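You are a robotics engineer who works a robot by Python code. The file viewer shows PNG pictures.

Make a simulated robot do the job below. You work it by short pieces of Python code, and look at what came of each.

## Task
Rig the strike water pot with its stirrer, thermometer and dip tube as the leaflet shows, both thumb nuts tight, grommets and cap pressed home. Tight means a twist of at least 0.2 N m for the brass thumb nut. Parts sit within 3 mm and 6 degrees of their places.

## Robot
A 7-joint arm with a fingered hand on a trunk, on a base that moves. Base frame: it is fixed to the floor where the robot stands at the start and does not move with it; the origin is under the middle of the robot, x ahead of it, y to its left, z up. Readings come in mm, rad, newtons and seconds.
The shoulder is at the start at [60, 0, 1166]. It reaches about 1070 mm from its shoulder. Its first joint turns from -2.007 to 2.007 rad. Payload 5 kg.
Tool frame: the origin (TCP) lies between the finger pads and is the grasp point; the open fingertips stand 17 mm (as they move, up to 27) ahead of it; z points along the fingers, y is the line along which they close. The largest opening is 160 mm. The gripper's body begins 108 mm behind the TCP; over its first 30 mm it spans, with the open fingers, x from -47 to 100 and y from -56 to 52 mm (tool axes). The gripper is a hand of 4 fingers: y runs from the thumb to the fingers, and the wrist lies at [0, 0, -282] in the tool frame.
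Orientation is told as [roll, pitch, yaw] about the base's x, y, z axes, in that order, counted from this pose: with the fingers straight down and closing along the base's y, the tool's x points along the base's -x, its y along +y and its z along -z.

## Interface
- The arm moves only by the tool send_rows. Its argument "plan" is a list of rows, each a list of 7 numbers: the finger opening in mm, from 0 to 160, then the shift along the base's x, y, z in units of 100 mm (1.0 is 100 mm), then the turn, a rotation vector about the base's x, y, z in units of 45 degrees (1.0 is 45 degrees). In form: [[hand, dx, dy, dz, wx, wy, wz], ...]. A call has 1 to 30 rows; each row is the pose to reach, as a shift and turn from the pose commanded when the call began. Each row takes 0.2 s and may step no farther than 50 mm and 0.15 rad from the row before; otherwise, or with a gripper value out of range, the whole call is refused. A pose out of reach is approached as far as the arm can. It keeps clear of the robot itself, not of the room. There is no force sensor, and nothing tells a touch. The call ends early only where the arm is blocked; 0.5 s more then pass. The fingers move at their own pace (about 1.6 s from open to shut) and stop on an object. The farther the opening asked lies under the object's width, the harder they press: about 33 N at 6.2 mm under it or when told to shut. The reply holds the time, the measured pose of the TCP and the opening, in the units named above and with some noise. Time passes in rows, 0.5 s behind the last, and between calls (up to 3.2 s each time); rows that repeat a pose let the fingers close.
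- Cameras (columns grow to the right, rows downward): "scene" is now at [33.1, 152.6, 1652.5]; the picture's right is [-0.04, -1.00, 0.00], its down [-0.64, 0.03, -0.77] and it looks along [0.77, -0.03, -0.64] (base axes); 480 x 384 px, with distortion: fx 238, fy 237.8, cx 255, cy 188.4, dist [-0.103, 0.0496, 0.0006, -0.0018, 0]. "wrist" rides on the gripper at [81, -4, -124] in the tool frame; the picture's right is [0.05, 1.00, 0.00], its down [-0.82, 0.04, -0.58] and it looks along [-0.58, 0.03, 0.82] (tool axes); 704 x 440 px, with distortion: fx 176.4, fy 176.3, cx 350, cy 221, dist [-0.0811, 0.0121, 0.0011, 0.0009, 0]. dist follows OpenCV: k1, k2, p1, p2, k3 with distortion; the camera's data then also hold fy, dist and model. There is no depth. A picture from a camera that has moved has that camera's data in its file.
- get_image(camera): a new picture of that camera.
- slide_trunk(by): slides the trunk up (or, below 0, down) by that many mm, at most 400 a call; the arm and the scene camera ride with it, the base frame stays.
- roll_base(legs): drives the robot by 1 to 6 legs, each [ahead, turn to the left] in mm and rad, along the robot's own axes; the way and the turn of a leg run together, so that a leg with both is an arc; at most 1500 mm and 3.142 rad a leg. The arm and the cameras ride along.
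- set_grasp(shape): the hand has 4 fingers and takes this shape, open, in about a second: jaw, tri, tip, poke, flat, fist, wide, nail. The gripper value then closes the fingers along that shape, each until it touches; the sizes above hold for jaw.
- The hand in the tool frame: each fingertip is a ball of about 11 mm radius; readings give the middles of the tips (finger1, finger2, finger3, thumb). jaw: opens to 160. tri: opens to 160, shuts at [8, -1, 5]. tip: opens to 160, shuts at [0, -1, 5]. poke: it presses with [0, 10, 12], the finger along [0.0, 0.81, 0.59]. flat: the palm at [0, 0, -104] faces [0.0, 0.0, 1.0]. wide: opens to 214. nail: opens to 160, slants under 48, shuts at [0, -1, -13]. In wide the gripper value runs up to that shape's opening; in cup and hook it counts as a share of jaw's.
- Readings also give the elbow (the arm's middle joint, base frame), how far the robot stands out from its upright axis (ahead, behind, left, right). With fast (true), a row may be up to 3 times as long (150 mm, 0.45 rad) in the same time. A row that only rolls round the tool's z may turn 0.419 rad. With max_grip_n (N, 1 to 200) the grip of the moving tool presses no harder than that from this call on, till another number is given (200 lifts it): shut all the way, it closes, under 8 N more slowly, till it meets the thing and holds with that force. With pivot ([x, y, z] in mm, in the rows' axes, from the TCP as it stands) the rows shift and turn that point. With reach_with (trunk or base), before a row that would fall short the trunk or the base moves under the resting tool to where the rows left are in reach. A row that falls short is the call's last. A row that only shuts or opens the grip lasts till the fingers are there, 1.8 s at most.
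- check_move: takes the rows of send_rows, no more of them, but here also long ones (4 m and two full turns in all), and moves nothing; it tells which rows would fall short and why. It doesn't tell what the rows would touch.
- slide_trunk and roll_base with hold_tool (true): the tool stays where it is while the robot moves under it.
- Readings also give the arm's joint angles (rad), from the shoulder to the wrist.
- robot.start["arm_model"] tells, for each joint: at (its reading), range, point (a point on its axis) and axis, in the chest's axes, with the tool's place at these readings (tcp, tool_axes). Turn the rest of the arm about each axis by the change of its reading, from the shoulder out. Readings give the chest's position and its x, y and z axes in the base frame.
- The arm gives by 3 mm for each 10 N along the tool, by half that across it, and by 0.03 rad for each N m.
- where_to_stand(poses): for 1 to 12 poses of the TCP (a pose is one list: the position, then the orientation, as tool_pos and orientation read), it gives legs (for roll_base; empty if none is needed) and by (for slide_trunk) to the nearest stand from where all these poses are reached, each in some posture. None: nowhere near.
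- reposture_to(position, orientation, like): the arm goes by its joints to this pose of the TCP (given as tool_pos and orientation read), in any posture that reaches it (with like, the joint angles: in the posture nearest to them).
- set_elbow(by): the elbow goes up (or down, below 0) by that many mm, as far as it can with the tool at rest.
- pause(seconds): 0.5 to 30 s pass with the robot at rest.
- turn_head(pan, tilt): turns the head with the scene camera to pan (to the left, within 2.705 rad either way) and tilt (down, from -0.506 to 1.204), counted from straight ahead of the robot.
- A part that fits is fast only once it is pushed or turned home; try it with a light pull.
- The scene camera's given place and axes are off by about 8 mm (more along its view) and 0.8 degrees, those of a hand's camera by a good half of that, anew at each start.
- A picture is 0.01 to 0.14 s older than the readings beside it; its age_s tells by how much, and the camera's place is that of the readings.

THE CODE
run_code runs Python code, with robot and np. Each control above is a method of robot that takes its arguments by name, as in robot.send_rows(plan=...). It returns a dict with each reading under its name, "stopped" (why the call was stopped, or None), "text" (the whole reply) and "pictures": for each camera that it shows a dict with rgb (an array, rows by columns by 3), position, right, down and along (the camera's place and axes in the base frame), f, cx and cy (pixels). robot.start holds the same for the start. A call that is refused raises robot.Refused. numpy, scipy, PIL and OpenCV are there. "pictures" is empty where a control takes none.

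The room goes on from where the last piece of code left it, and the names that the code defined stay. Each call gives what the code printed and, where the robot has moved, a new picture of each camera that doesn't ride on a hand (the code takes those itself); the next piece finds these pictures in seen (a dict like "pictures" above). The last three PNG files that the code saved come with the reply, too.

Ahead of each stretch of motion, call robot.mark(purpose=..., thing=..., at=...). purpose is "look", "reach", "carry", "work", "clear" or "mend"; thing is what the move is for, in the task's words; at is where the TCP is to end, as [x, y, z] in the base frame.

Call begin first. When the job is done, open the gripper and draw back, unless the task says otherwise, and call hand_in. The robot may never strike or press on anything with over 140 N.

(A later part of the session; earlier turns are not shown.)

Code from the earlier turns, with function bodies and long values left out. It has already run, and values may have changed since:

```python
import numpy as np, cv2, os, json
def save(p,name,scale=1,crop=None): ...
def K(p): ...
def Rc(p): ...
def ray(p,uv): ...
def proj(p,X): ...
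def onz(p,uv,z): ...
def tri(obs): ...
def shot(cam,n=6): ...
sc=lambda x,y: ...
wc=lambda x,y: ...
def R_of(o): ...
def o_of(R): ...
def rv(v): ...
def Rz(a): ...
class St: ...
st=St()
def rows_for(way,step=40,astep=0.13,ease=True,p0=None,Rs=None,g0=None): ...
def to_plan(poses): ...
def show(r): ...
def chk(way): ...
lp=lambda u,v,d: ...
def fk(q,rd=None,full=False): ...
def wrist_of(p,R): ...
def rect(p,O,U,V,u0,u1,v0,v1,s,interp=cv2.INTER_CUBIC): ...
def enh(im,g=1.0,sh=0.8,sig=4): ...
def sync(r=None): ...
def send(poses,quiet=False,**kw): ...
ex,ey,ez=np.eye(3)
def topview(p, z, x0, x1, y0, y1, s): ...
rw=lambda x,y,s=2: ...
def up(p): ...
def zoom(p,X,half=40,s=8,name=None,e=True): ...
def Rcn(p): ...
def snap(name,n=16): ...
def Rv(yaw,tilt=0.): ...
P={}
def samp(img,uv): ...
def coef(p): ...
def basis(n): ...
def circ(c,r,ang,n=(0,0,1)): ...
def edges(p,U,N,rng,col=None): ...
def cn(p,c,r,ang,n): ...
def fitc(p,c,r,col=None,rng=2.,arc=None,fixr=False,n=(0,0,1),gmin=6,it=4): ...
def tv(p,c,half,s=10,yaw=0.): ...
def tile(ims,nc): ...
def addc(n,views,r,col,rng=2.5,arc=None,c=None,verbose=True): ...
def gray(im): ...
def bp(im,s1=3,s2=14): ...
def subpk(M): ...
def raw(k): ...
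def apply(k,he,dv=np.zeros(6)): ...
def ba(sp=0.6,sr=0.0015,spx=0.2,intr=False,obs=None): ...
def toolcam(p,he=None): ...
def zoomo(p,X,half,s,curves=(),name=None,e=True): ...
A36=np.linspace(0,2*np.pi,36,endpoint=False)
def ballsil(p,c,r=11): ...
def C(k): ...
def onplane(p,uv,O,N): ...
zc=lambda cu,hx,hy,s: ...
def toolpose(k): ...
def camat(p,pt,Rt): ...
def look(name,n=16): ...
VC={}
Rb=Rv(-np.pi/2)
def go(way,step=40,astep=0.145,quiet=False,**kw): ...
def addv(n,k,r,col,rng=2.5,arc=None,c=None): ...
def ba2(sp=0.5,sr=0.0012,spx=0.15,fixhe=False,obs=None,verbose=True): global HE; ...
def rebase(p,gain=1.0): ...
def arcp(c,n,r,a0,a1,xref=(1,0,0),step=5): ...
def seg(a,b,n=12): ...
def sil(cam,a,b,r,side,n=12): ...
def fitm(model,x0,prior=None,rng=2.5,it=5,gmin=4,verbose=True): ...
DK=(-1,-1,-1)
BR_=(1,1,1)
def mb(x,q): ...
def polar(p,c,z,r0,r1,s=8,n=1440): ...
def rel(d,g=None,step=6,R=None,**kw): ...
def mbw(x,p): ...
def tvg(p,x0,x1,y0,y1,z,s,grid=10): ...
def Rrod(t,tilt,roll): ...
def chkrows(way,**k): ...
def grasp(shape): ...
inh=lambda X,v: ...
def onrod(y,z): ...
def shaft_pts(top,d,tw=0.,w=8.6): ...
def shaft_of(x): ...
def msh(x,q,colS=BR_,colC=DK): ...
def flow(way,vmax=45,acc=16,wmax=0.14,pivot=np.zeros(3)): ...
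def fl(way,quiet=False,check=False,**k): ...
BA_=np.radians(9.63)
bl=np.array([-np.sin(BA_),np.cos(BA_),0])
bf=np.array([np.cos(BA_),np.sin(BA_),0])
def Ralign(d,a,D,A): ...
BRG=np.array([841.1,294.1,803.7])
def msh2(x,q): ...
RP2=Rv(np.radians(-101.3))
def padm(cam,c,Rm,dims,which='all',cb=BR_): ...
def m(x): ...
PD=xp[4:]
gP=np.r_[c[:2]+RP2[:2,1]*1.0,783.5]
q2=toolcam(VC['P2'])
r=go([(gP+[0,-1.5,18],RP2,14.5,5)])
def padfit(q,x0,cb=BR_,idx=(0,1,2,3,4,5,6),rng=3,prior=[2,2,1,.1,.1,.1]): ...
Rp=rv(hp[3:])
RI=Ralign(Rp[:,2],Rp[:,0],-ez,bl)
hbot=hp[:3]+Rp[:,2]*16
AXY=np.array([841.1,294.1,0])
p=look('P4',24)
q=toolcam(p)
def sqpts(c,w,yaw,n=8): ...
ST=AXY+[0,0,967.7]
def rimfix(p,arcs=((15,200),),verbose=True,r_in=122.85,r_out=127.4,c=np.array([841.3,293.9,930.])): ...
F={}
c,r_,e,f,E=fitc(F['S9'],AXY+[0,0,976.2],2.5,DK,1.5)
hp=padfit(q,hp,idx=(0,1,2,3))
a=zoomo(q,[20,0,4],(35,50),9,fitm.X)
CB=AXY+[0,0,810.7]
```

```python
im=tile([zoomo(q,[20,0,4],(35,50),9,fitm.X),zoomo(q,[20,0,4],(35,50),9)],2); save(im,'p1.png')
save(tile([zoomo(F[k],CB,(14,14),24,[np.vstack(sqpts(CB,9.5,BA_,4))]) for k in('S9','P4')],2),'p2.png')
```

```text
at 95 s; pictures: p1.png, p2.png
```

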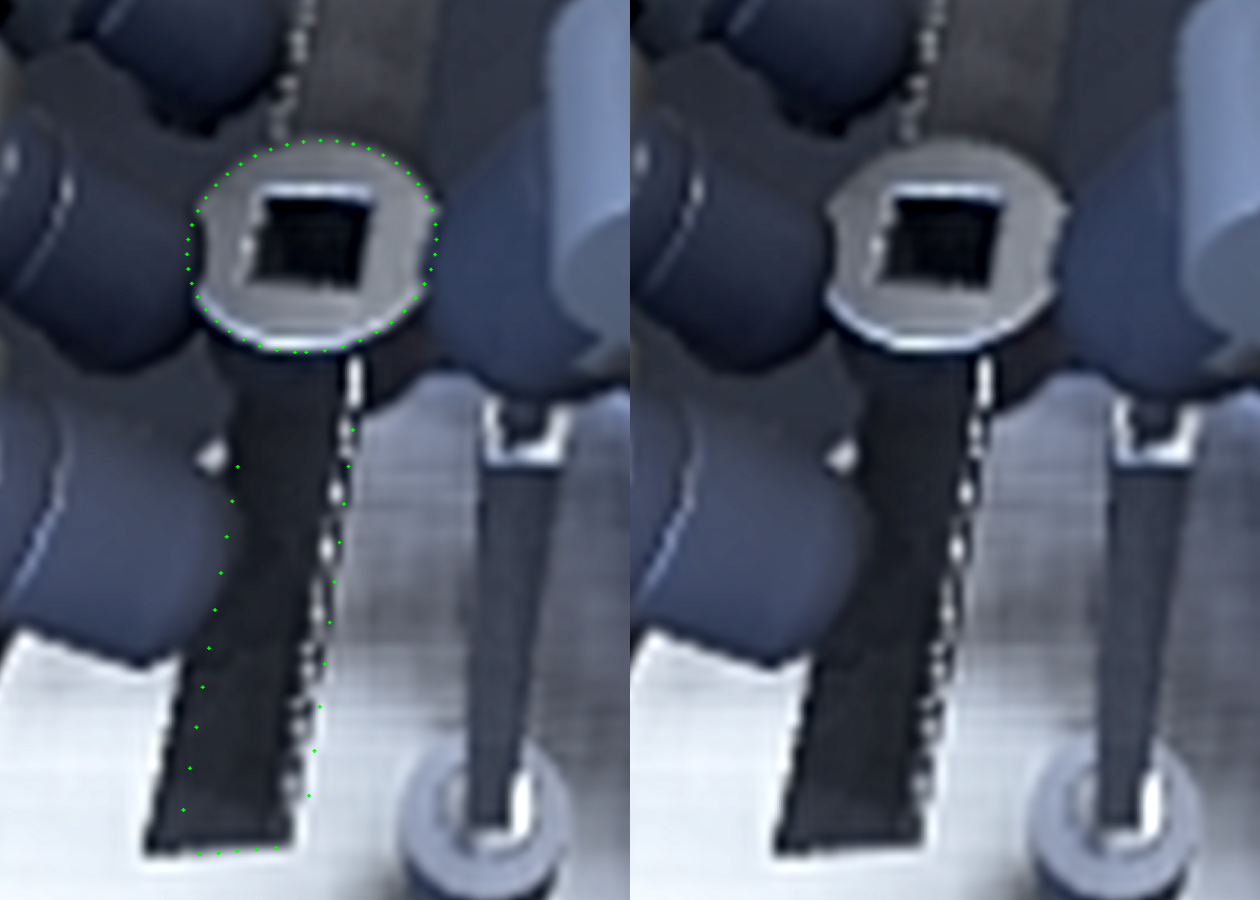

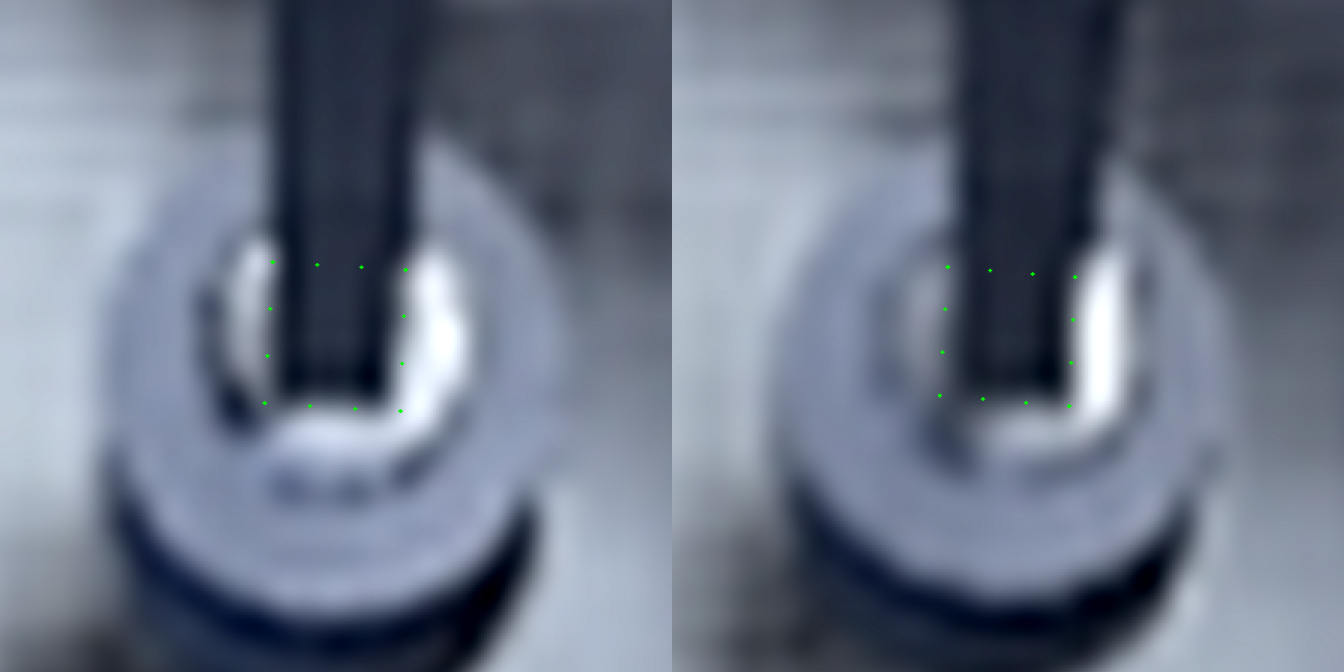

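```python
hp=padfit(q,[-2.9,1.9,4,0.05,-0.01,0.11],idx=(0,1,2,3),rng=2.5,prior=[2,2,.7,.05,.1,.1]); cur=fitm.X
save(zoomo(q,[20,0,4],(35,50),9,cur),'p1.png')
AXY=np.array([841.35,293.8,0])
def servo(pf,pt_tool,target,R=None,step=8,g=None,wmax=0.06):
    """move so that the tool point goes from where view pf shows it to the target"""
    R=pf['tR'] if R is None else R; dR=R@pf['tR'].T; Rn=dR@st.R
    dp=(np.array(target)-R@pt_tool)-pf['tp']
    return go([(st.p+dp,Rn,g,step)],astep=wmax)
Rp=rv(hp[3:]); RI=Ralign(Rp[:,2],Rp[:,0],-ez,Rz(0.025)@bl); hbot=hp[:3]+Rp[:,2]*16
print(F['P4']['tp']+F['P4']['tR']@hbot)
```

```text
x [-2.105, 1.903, 2.767, 0.083, 0.002, 0.098] sd [0.17, 0.07, 0.29, 0.01, 0.01, 0.0]
  res ['-0.05/0.22(37/45)', '-0.05/0.13(6/10)', '0.07/0.44(8/10)', '-0.07/0.16(5/5)']
[863.17 297.62 986.27]
at 95 s; pictures: p1.png
```

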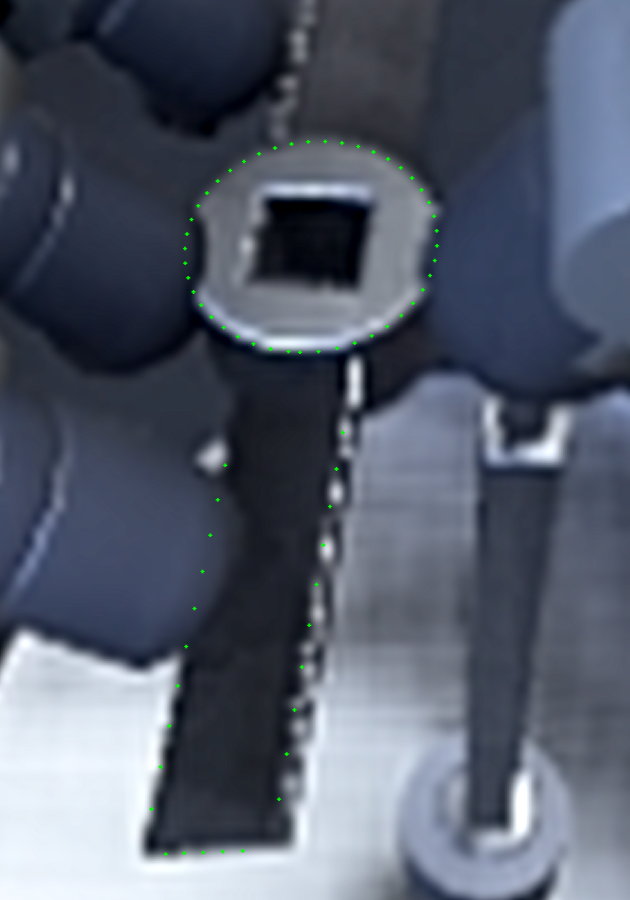

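```python
servo(F['P4'],hbot,AXY+[0,0,979],RI)
p=look('P5'); q=toolcam(p); pf=rimfix(p,((10,80),(120,205)))
hp=padfit(q,hp,idx=(0,1,2,3),rng=2.,prior=[2,2,.5,.05,.1,.1]); Rp=rv(hp[3:]); hbot=hp[:3]+Rp[:,2]*16
print('hole bottom',pf['tp']+pf['tR']@hbot,'axis',pf['tR']@Rp[:,2],'yaw',np.degrees(np.arctan2(*(pf['tR']@Rp[:,0])[[1,0]]))-90)
save(zoomo(q,[20,0,4],(35,50),9,fitm.X),'p1.png')
```

```text
t 96.3 pos [840.0, 296.6, 997.1] ori [0.082, -0.013, -1.282] w 19.0 err [1.38 2.03 1.28] stopped None q [-0.56, 0.686, 0.065, 1.407, -0.394, 1.14, -0.044]
P5 tool [839.58 295.64 996.97] -cmd [0.96 1.07 1.16] rot err [-0.01  0.    0.  ] w 19.0
x [-0.245, 0.415, 0.486, 0.04] sd [0.03, 0.05, 0.09, 0.02]
  res ['-0.06/0.16(23/24)', '-0.00/0.15(23/24)', '0.02/0.14(29/29)', '-0.05/0.14(29/29)']
x [-1.869, 1.817, 2.44, 0.08, 0.016, 0.095] sd [0.16, 0.07, 0.27, 0.01, 0.01, 0.0]
  res ['-0.04/0.21(37/45)', '-0.11/0.20(6/10)', '0.02/0.38(8/10)', '-0.03/0.12(5/5)']
hole bottom [842.31 294.12 978.23] axis [ 0.    0.01 -1.  ] yaw 11.131003384275772
at 96 s; pictures: scene, p1.png
```

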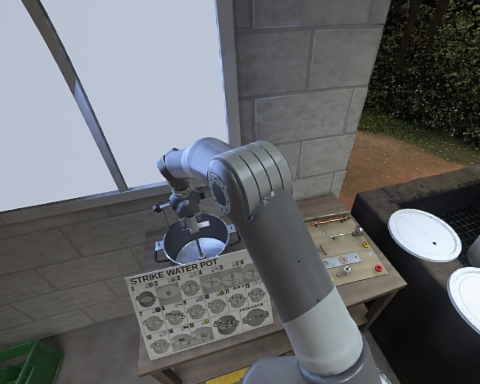

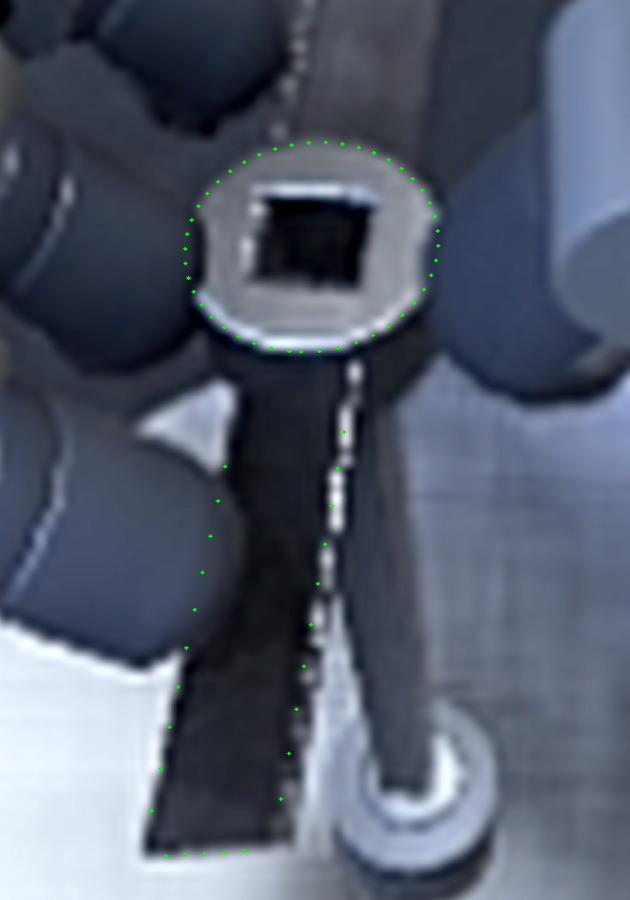

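```python
def padcheck(name,arcs=((10,80),(120,205))):
    global hp,hbot,p,q,pf,Rp
    p=look(name); q=toolcam(p); pf=rimfix(p,arcs,verbose=False)
    hp=padfit(q,hp,idx=(0,1,2,3),rng=2.,prior=[2,2,.7,.05,.1,.1]); Rp=rv(hp[3:]); hbot=hp[:3]+Rp[:,2]*16
    print('hole bottom',pf['tp']+pf['tR']@hbot,'axis',pf['tR']@Rp[:,2],'yaw',np.degrees(np.arctan2(*(pf['tR']@Rp[:,0])[[1,0]]))-90)
    save(zoomo(q,[10,0,4],(35,45),10,fitm.X),'p1.png')
rel([-1.0,-0.3,-8],step=3); padcheck('P6')
```

```text
t 97.3 pos [836.1, 295.7, 990.5] ori [0.082, -0.013, -1.282] w 19.0 err [-1.52  1.43  2.68] stopped None q [-0.56, 0.689, 0.065, 1.421, -0.389, 1.119, -0.035]
P6 tool [837.11 295.67 990.13] -cmd [-0.51  1.4   2.31] rot err [-0.01  0.   -0.  ] w 19.0
x [-1.797, 1.807, 2.312, 0.085, 0.019, 0.097] sd [0.17, 0.07, 0.29, 0.01, 0.01, 0.0]
  res ['-0.03/0.21(37/45)', '-0.10/0.21(6/10)', '0.08/0.36(9/10)', '0.02/0.11(5/5)']
hole bottom [840.08 293.16 971.26] axis [-0.    0.01 -1.  ] yaw 11.034564083312162
at 97 s; pictures: scene, p1.png
```

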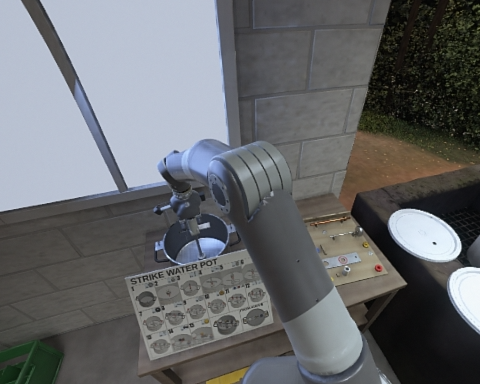

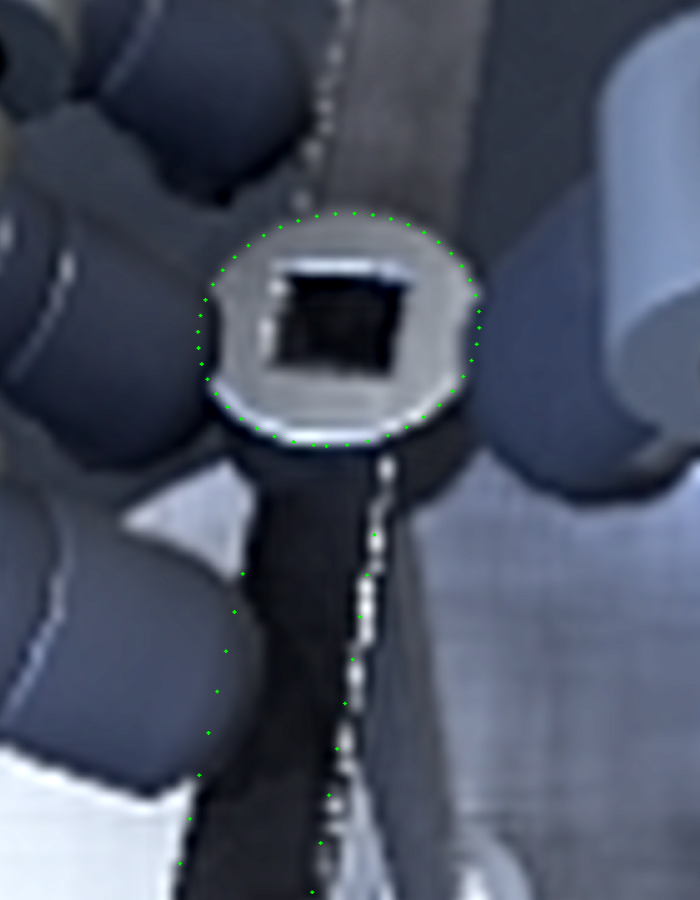

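```python
rel([1.2,0.6,-2.5],step=3); padcheck('P7')
```

```text
t 97.7 pos [837.8, 296.4, 987.3] ori [0.082, -0.013, -1.282] w 19.0 err [-1.02  1.53  1.98] stopped None q [-0.56, 0.696, 0.065, 1.415, -0.389, 1.119, -0.033]
P7 tool [838.59 296.47 986.74] -cmd [-0.23  1.6   1.43] rot err [-0.01  0.   -0.  ] w 19.0
x [-1.797, 1.783, 2.297, 0.086, 0.019, 0.096] sd [0.17, 0.07, 0.29, 0.01, 0.01, 0.0]
  res ['-0.03/0.21(37/45)', '-0.09/0.48(8/10)', '0.01/0.38(8/10)', '0.05/0.10(5/5)']
hole bottom [841.51 294.45 968.34] axis [-0.01  0.01 -1.  ] yaw 11.027971917329978
at 98 s; pictures: scene, p1.png
```

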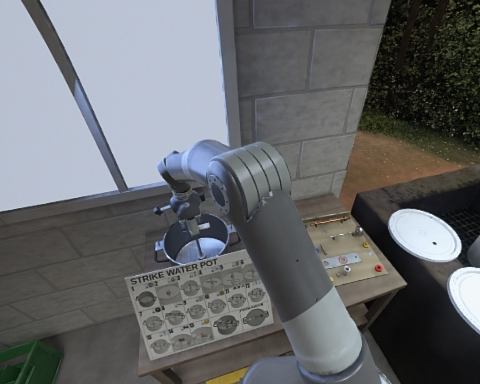

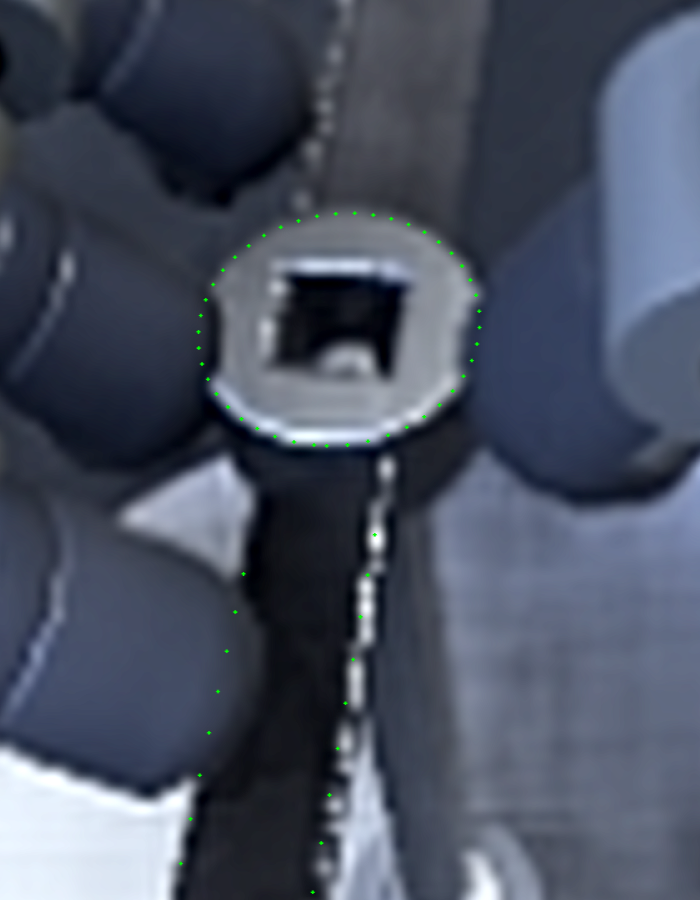

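```python
rel([0,-0.1,-7],step=2.5); padcheck('P8')
```

```text
t 98.7 pos [838.4, 297.9, 979.2] ori [0.082, -0.013, -1.282] w 19.0 err [-0.42  3.13  0.88] stopped None q [-0.56, 0.707, 0.065, 1.419, -0.386, 1.1, -0.026]
P8 tool [839.03 296.14 979.24] -cmd [0.21 1.37 0.92] rot err [-0.01  0.   -0.  ] w 19.0
x [-1.8, 1.809, 2.264, 0.071, 0.021, 0.097] sd [0.18, 0.07, 0.3, 0.01, 0.01, 0.0]
  res ['-0.02/0.22(37/45)', '-0.16/0.42(8/10)', '0.00/0.33(8/10)', '0.13/0.16(5/5)']
hole bottom [841.99 294.12 960.67] axis [ 0.01  0.01 -1.  ] yaw 11.034857465754754
at 99 s; pictures: scene, p1.png
```

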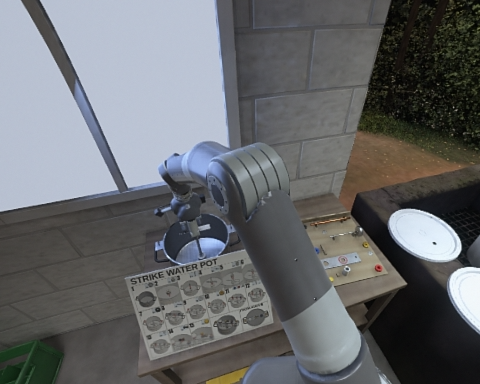

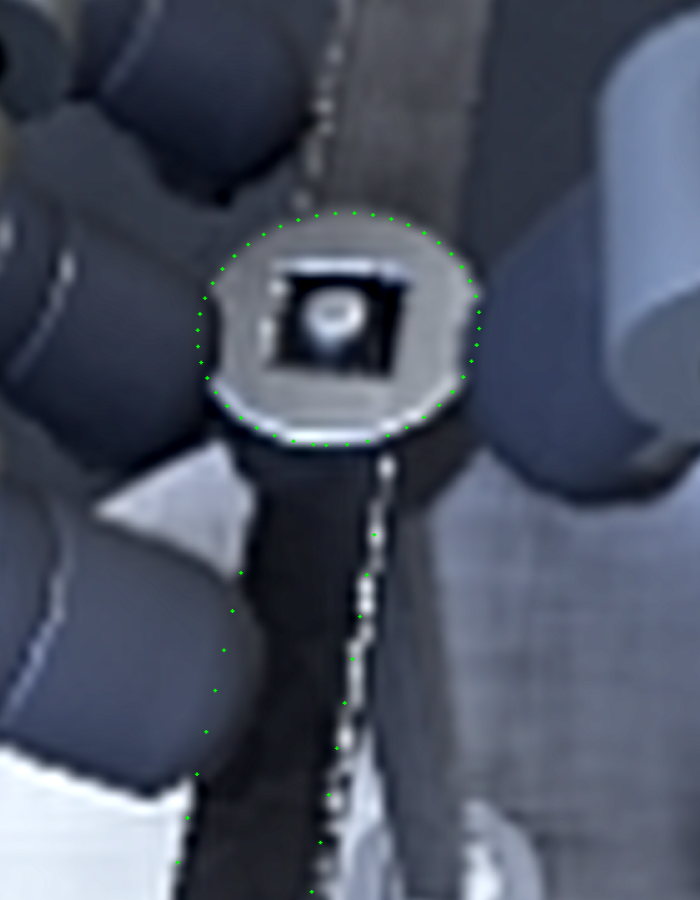

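```python
fl([(st.p+[-0.6,-0.2,-97],None,None)],vmax=16,acc=6)
p=look('P9'); q=toolcam(p); print(st.last['fingertips'])
zoomo(p,AXY+[0,0,900],(70,110),5,[seg(AXY+[0,0,810],AXY+[0,0,976],20)],'p1.png');
```

```text
t 100.8 pos [837.1, 293.9, 881.7] ori [0.082, -0.013, -1.282] w 19.0 err [-1.12 -0.67  0.38] stopped None q [-0.56, 0.841, 0.063, 1.456, -0.344, 0.899, 0.052]
P9 tool [837.43 294.35 881.36] -cmd [-0.79 -0.21  0.05] rot err [-0.01  0.   -0.  ] w 19.0
[[30.5, 16.0, 4.8], [0.2, 21.3, 6.9], [-30.6, 17.0, 3.8], [-0.1, -21.7, 4.1]]
at 101 s; pictures: scene, p1.png
```

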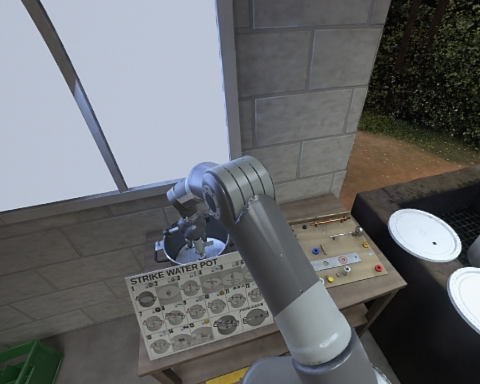

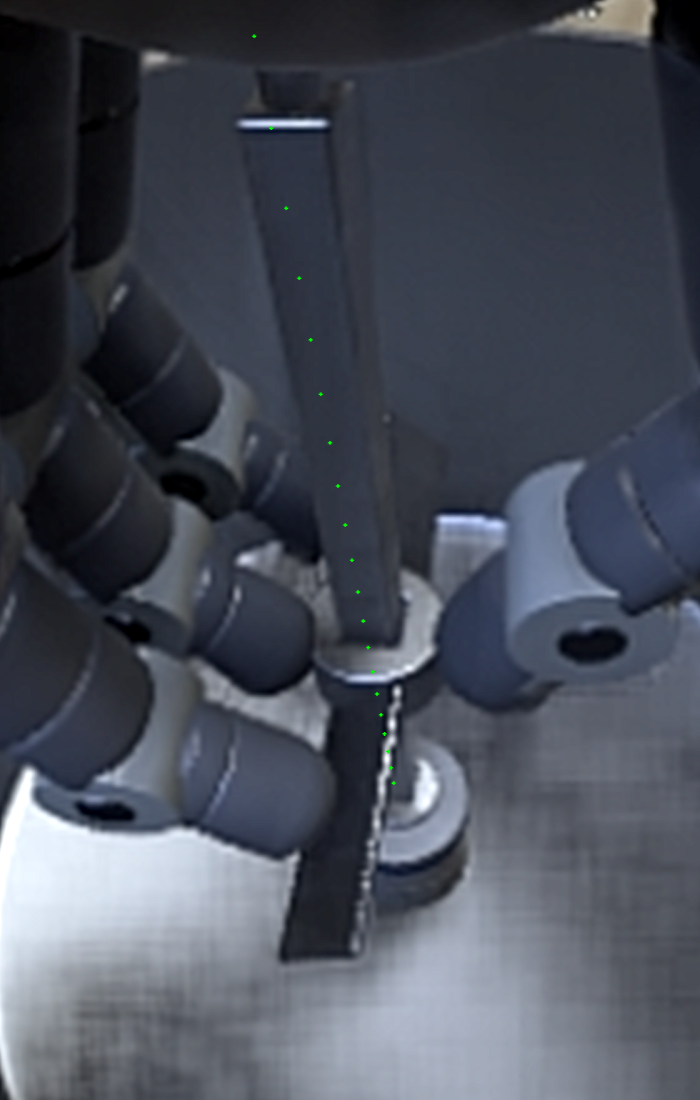

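```python
robot.mark(purpose='clear',thing='lower paddle',at=[841.,294.,1015.])
rel([0.7,0,0],g=44,quiet=True)
send([(st.p,st.R,44)]*2,quiet=True)
p=look('P10'); print(st.last['fingertips'])
zoomo(p,AXY+[0,0,890],(70,110),5,[seg(AXY+[0,0,810],AXY+[0,0,976],20),circ(AXY+[0,0,826.7],12.6,A36)],'p1.png');
```

```text
P10 tool [839.54 294.78 882.44] -cmd [0.62 0.21 1.12] rot err [-0.01  0.   -0.  ] w 43.6
[[30.0, 31.9, 5.9], [0.2, 32.3, 6.7], [-29.9, 31.9, 6.0], [0.4, -35.0, 3.8]]
at 103 s; pictures: scene, p1.png
```

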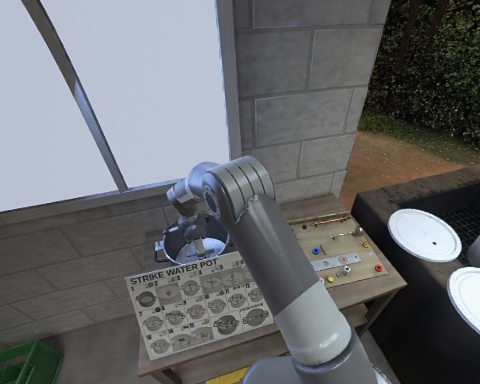

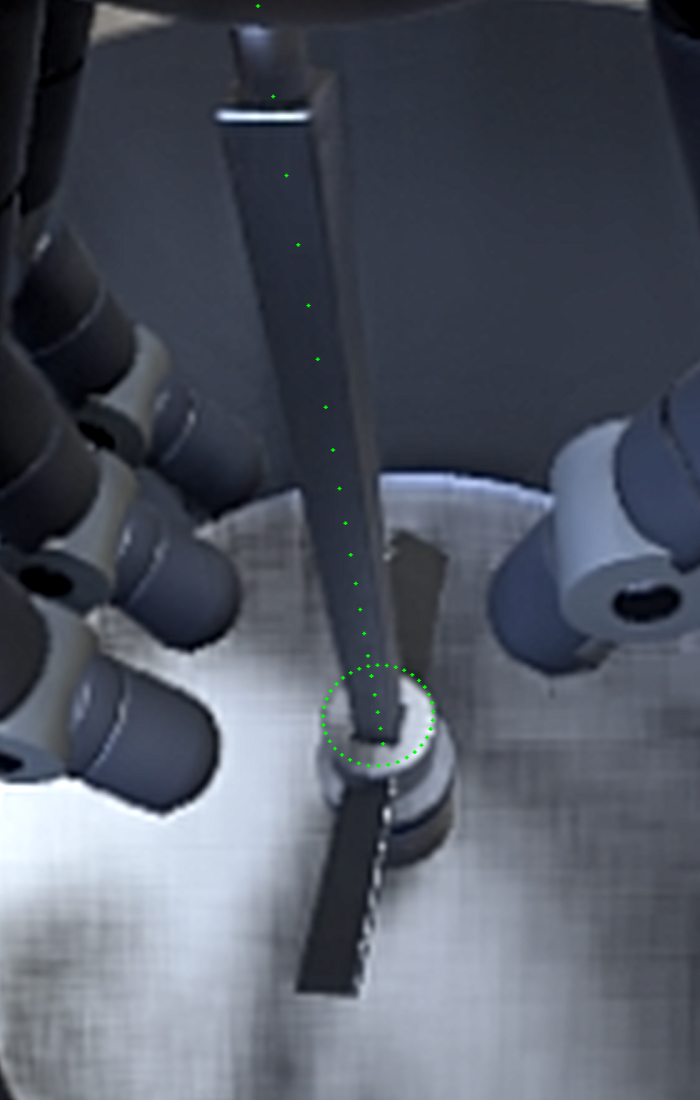

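```python
gV=np.r_[P['sleeve'][:2]+[1,0],800.]
fl([(st.p+[0,0,122],None,44)],quiet=True)
robot.mark(purpose='reach',thing='spacer sleeve',at=list(map(float,gV)))
fl([((848,200,1015),Rb,44),((835,30,1000),Rb,44),((740,-200,900),Rb,44),((692,-280,850),Rb,44),(gV+[0,0,25],Rb,44)],vmax=48,check=True)
p=look('V1')
def cylm(cam,c,n,r,h,colT=DK,colS=None,arcT=(-180,175),parts='tsb'):
    xr=cam['position']-c; o=[(cam,arcp(c,n,r,*arcT,xr,6),colT,c)]
    if 's' in parts: o+=[(cam,sil(cam,c+n*h*.45,c+n*h*.95,r,s_,6),colS,c+n*h*.7) for s_ in(1,-1)]
    if 'b' in parts: o+=[(cam,arcp(c+n*h,n,r,-70,70,xr,8),colS,c+n*h*.5)]
    return o
xv=fitm(lambda x:cylm(p,np.r_[x[:2],802.6],-ez,x[2],x[3]),[*P['sleeve'][:2],12.2,36],[3,3,1,3],rng=2.5)
zoomo(p,P['sleeve'],(50,50),9,fitm.X,'p1.png');
```

```text
t 107.6 pos [690.9, -287.2, 827.2] ori [-0.005, 0.001, -1.571] w 43.5 err [ 1.14 -0.24  2.2 ] stopped None q [0.428, 0.714, -0.044, 1.913, -0.098, 0.6, -0.759]
V1 tool [ 690.67 -287.5   826.9 ] -cmd [ 0.92 -0.54  1.9 ] rot err [ 0.  0. -0.] w 43.5
x [688.2, -287.351, 12.139, 35.149] sd [0.04, 0.05, 0.03, 0.31]
  res ['0.01/0.12(60/60)', '-0.09/0.42(6/6)', '-0.05/0.19(6/6)', '-0.02/0.26(18/18)']
at 108 s; pictures: scene, p1.png
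```

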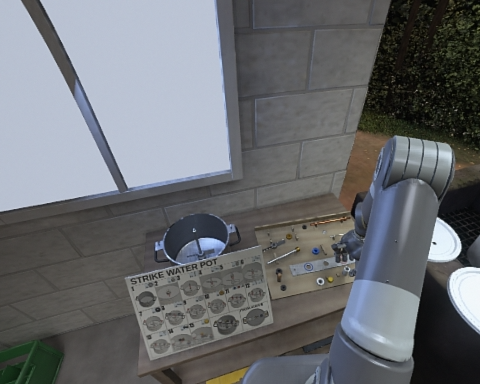

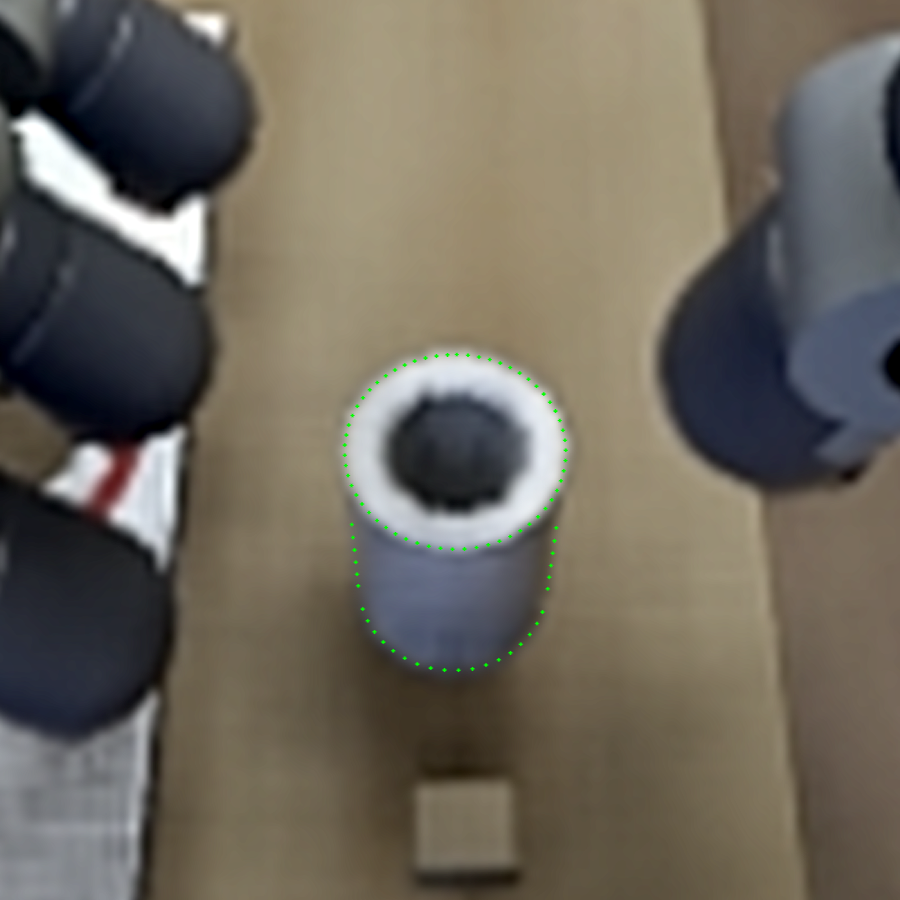

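```python
rebase(p,0.8)
gV=np.r_[xv[:2]+[1,0],799.]
go([(gV+[0,0,6],Rb,38,11),(gV,Rb,34,3)],quiet=True)
send([(gV,Rb,13)]*6,max_grip_n=10); print(st.last['fingertips'])
go([(gV+[0,0,18],Rb,13,6)]); print(st.last['fingertips'])
p=look('V2'); q=toolcam(p)
def cylfit(q,x0,r,h,prior=[2,2,1,.1,.1],**k):
    def m(x):
        n=np.array([x[3],x[4],1.]); return cylm(q,x[:3],n/np.linalg.norm(n),r,h,**k)
    return fitm(m,x0,prior,rng=2.5,it=6)
hv=cylfit(q,[0,0,-3.5,0,0],12.14,35.3)
zoomo(q,[0,0,10],(50,50),9,fitm.X,'p1.png');
```

```text
t 110.8 pos [687.7, -287.0, 799.3] ori [-0.003, 0.001, -1.572] w 17.1 err [-1.5   0.35  0.3 ] stopped None q [0.433, 0.771, -0.038, 1.909, -0.08, 0.538, -0.745]
[[30.6, 12.2, 4.4], [0.7, 22.3, 7.2], [-29.6, 13.5, 5.3], [0.1, -19.3, 3.6]]
t 111.8 pos [687.1, -285.9, 816.9] ori [-0.003, 0.0, -1.572] w 17.1 err [-2.1   1.45 -0.1 ] stopped None q [0.429, 0.731, -0.042, 1.92, -0.093, 0.572, -0.75]
[[30.6, 12.2, 4.4], [0.7, 22.3, 7.2], [-29.6, 13.5, 5.3], [0.1, -19.3, 3.6]]
V2 tool [ 687.61 -286.41  817.  ] -cmd [-1.59  0.94 -0.  ] rot err [-0.  0. -0.] w 17.1
x [-0.092, 3.587, -5.408, 0.001, -0.104] sd [0.17, 0.05, 0.27, 0.0, 0.0]
  res ['-0.02/0.19(60/60)', '0.44/0.19(5/6)', '0.26/0.64(5/6)', '-0.07/0.18(18/18)']
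at 112 s; pictures: scene, p1.png
```

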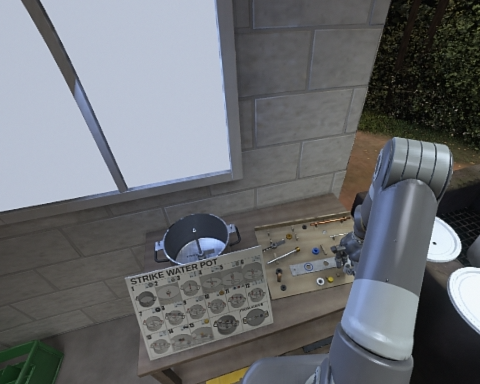

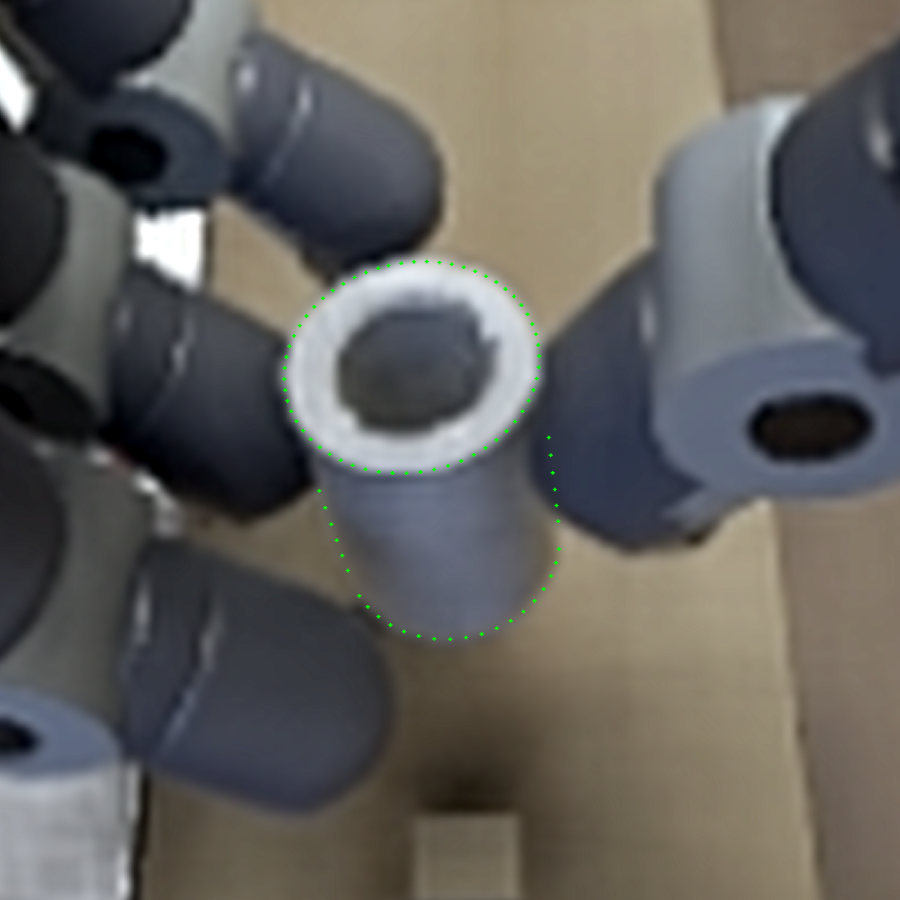

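```python
robot.mark(purpose='carry',thing='spacer sleeve',at=[841.,294.,882.])
def cylax(x,h): 
    n=np.array([x[3],x[4],1.]); n/=np.linalg.norm(n); return n,x[:3]+n*h
n,vb=cylax(hv,35.3); RI=Ralign(n,ex,-ez,ey)
fl([((700,-265,830),None,None),((790,-100,940),RI,None),((845,90,990),RI,None),(AXY-bl*45+[0,0,992],RI,None),(AXY+[0,0,984],RI,None)],pivot=vb,vmax=42,acc=10,check=True)
def cylcheck(name,r,h,arcs=((10,80),(120,205)),**k):
    global hv,vb,n,p,q,pf
    p=look(name); q=toolcam(p); pf=rimfix(p,arcs,verbose=False)
    hv=cylfit(q,hv,r,h,prior=[2,2,.7,.1,.1],**k); n,vb=cylax(hv,h)
    print('bottom',pf['tp']+pf['tR']@vb,'axis',pf['tR']@n)
    save(zoomo(q,[5,0,15],(35,45),10,fitm.X+[(inh(seg(AXY+[0,0,900],AXY+[0,0,976],10),pf),(255,0,0))]),'p1.png')
cylcheck('V3',12.14,35.3)
```

```text
t 116.1 pos [837.0, 295.8, 1013.8] ori [0.105, 0.0, -1.566] w 15.5 err [-1.34  1.91  0.25] stopped None q [-0.597, 0.656, 0.023, 1.415, -0.391, 1.15, 0.237]
V3 tool [ 837.2   294.84 1013.02] -cmd [-1.14  0.96 -0.53] rot err [0.   0.   0.01] w 15.5
x [0.132, 2.579, -5.721, 0.01, -0.047] sd [0.17, 0.05, 0.26, 0.0, 0.0]
  res ['-0.02/0.18(60/60)', '0.38/0.27(6/6)', '0.62/0.34(6/6)', '-0.14/0.32(17/18)']
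bottom [841.9  294.54 983.14] axis [ 0.06  0.01 -1.  ]
at 116 s; pictures: scene, p1.png
```

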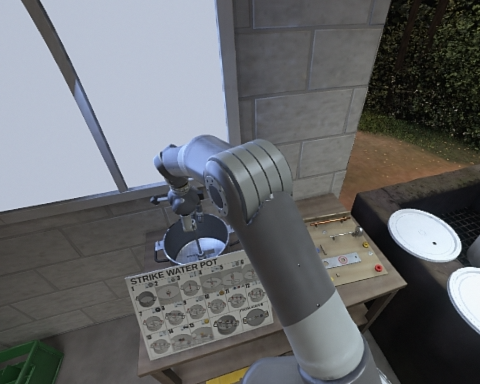

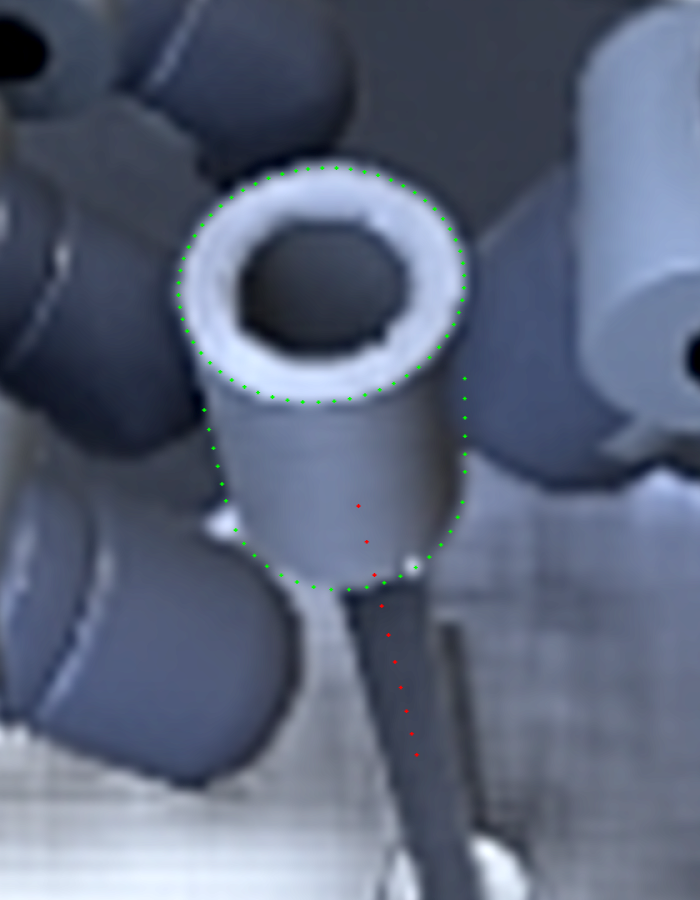

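```python
servo(pf,vb,AXY+[0,0,970],Ralign(n,ex,-ez,ey),step=4)
cylcheck('V4',12.14,35.3)
```

```text
t 117.4 pos [838.4, 294.9, 999.9] ori [0.044, -0.008, -1.573] w 15.5 err [-1.04  1.47 -0.69] stopped None q [-0.583, 0.709, 0.028, 1.353, -0.393, 1.229, 0.195]
V4 tool [ 838.44  294.06 1000.32] -cmd [-1.01  0.63 -0.27] rot err [0. 0. 0.] w 15.5
x [0.097, 2.572, -5.668, 0.005, -0.055] sd [0.17, 0.05, 0.26, 0.0, 0.0]
  res ['-0.00/0.17(60/60)', '0.25/0.15(6/6)', '0.61/0.61(6/6)', '-0.17/0.43(17/18)']
bottom [840.92 293.49 971.27] axis [-0.01 -0.   -1.  ]
at 117 s; pictures: scene, p1.png
```

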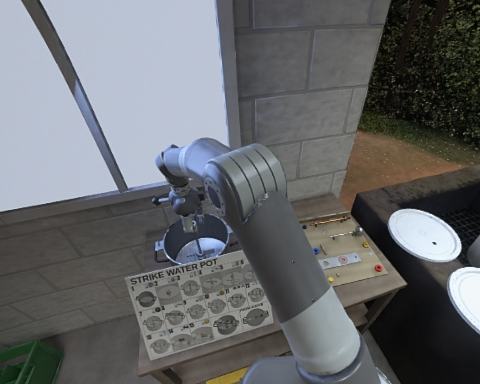

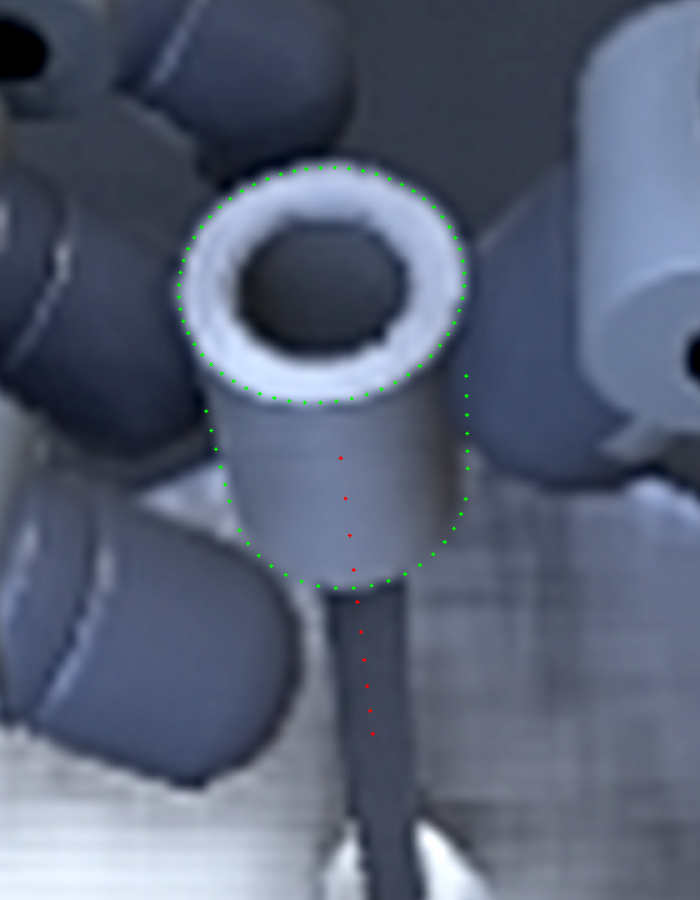

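```python
rel([0,0.1,-12],step=3); cylcheck('V5',12.14,35.3)
```

```text
t 118.8 pos [839.0, 294.0, 987.6] ori [0.043, -0.008, -1.573] w 15.5 err [-0.44  0.47 -0.99] stopped None q [-0.581, 0.724, 0.028, 1.36, -0.386, 1.203, 0.206]
V5 tool [839.04 293.84 987.95] -cmd [-0.4   0.31 -0.64] rot err [0. 0. 0.] w 15.5
x [0.109, 2.571, -5.678, 0.001, -0.061] sd [0.17, 0.05, 0.26, 0.0, 0.0]
  res ['0.02/0.17(60/60)', '0.09/0.09(6/6)', '0.13/0.50(5/6)', '-0.05/0.33(15/18)']
bottom [841.47 293.32 958.66] axis [-0.02 -0.01 -1.  ]
at 119 s; pictures: scene, p1.png
```

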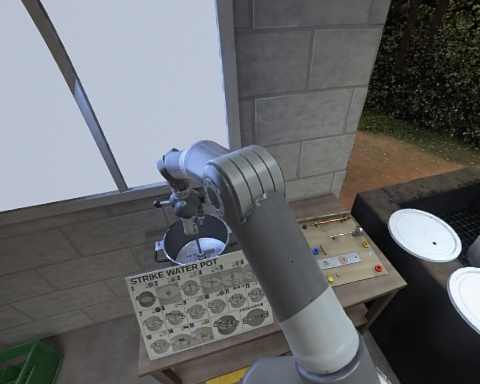

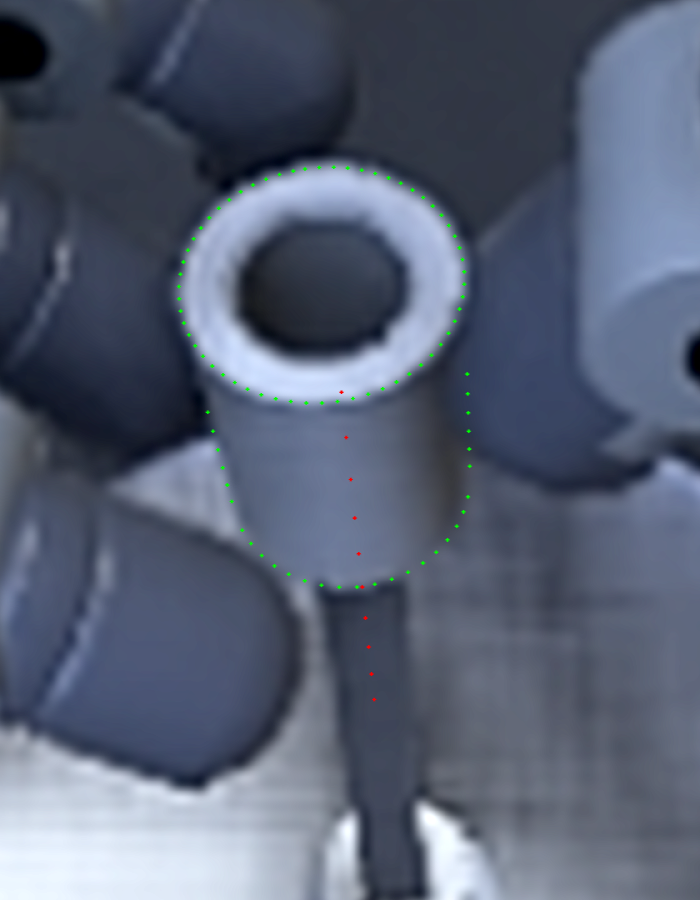

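```python
fl([(st.p+[0.4,0.8,-107],None,None)],vmax=18,acc=6)
robot.mark(purpose='clear',thing='spacer sleeve',at=[841.,294.,1005.])
send([(st.p,st.R,44)]*4,quiet=True)
p=look('V6'); print(st.last['fingertips'])
zoomo(p,AXY+[0,0,890],(70,110),5,[seg(AXY+[0,0,810],AXY+[0,0,976],20),circ(AXY+[0,0,862],12.1,A36)],'p1.png')
save(tile([tvg(VC[k],835,925,-75,25,783,7) for k in('S1','S3','T1','S5')],2),'p2.png')
```

```text
t 120.8 pos [837.3, 294.5, 881.7] ori [0.042, -0.009, -1.575] w 15.5 err [-2.54  0.17  0.11] stopped None q [-0.581, 0.867, 0.031, 1.4, -0.332, 0.981, 0.291]
V6 tool [838.82 294.7  881.82] -cmd [-1.02  0.37  0.23] rot err [0. 0. 0.] w 43.7
[[30.4, 32.7, 5.8], [-0.4, 32.9, 6.4], [-30.0, 32.4, 5.8], [0.3, -34.4, 4.3]]
at 123 s; pictures: scene, p1.png, p2.png
```

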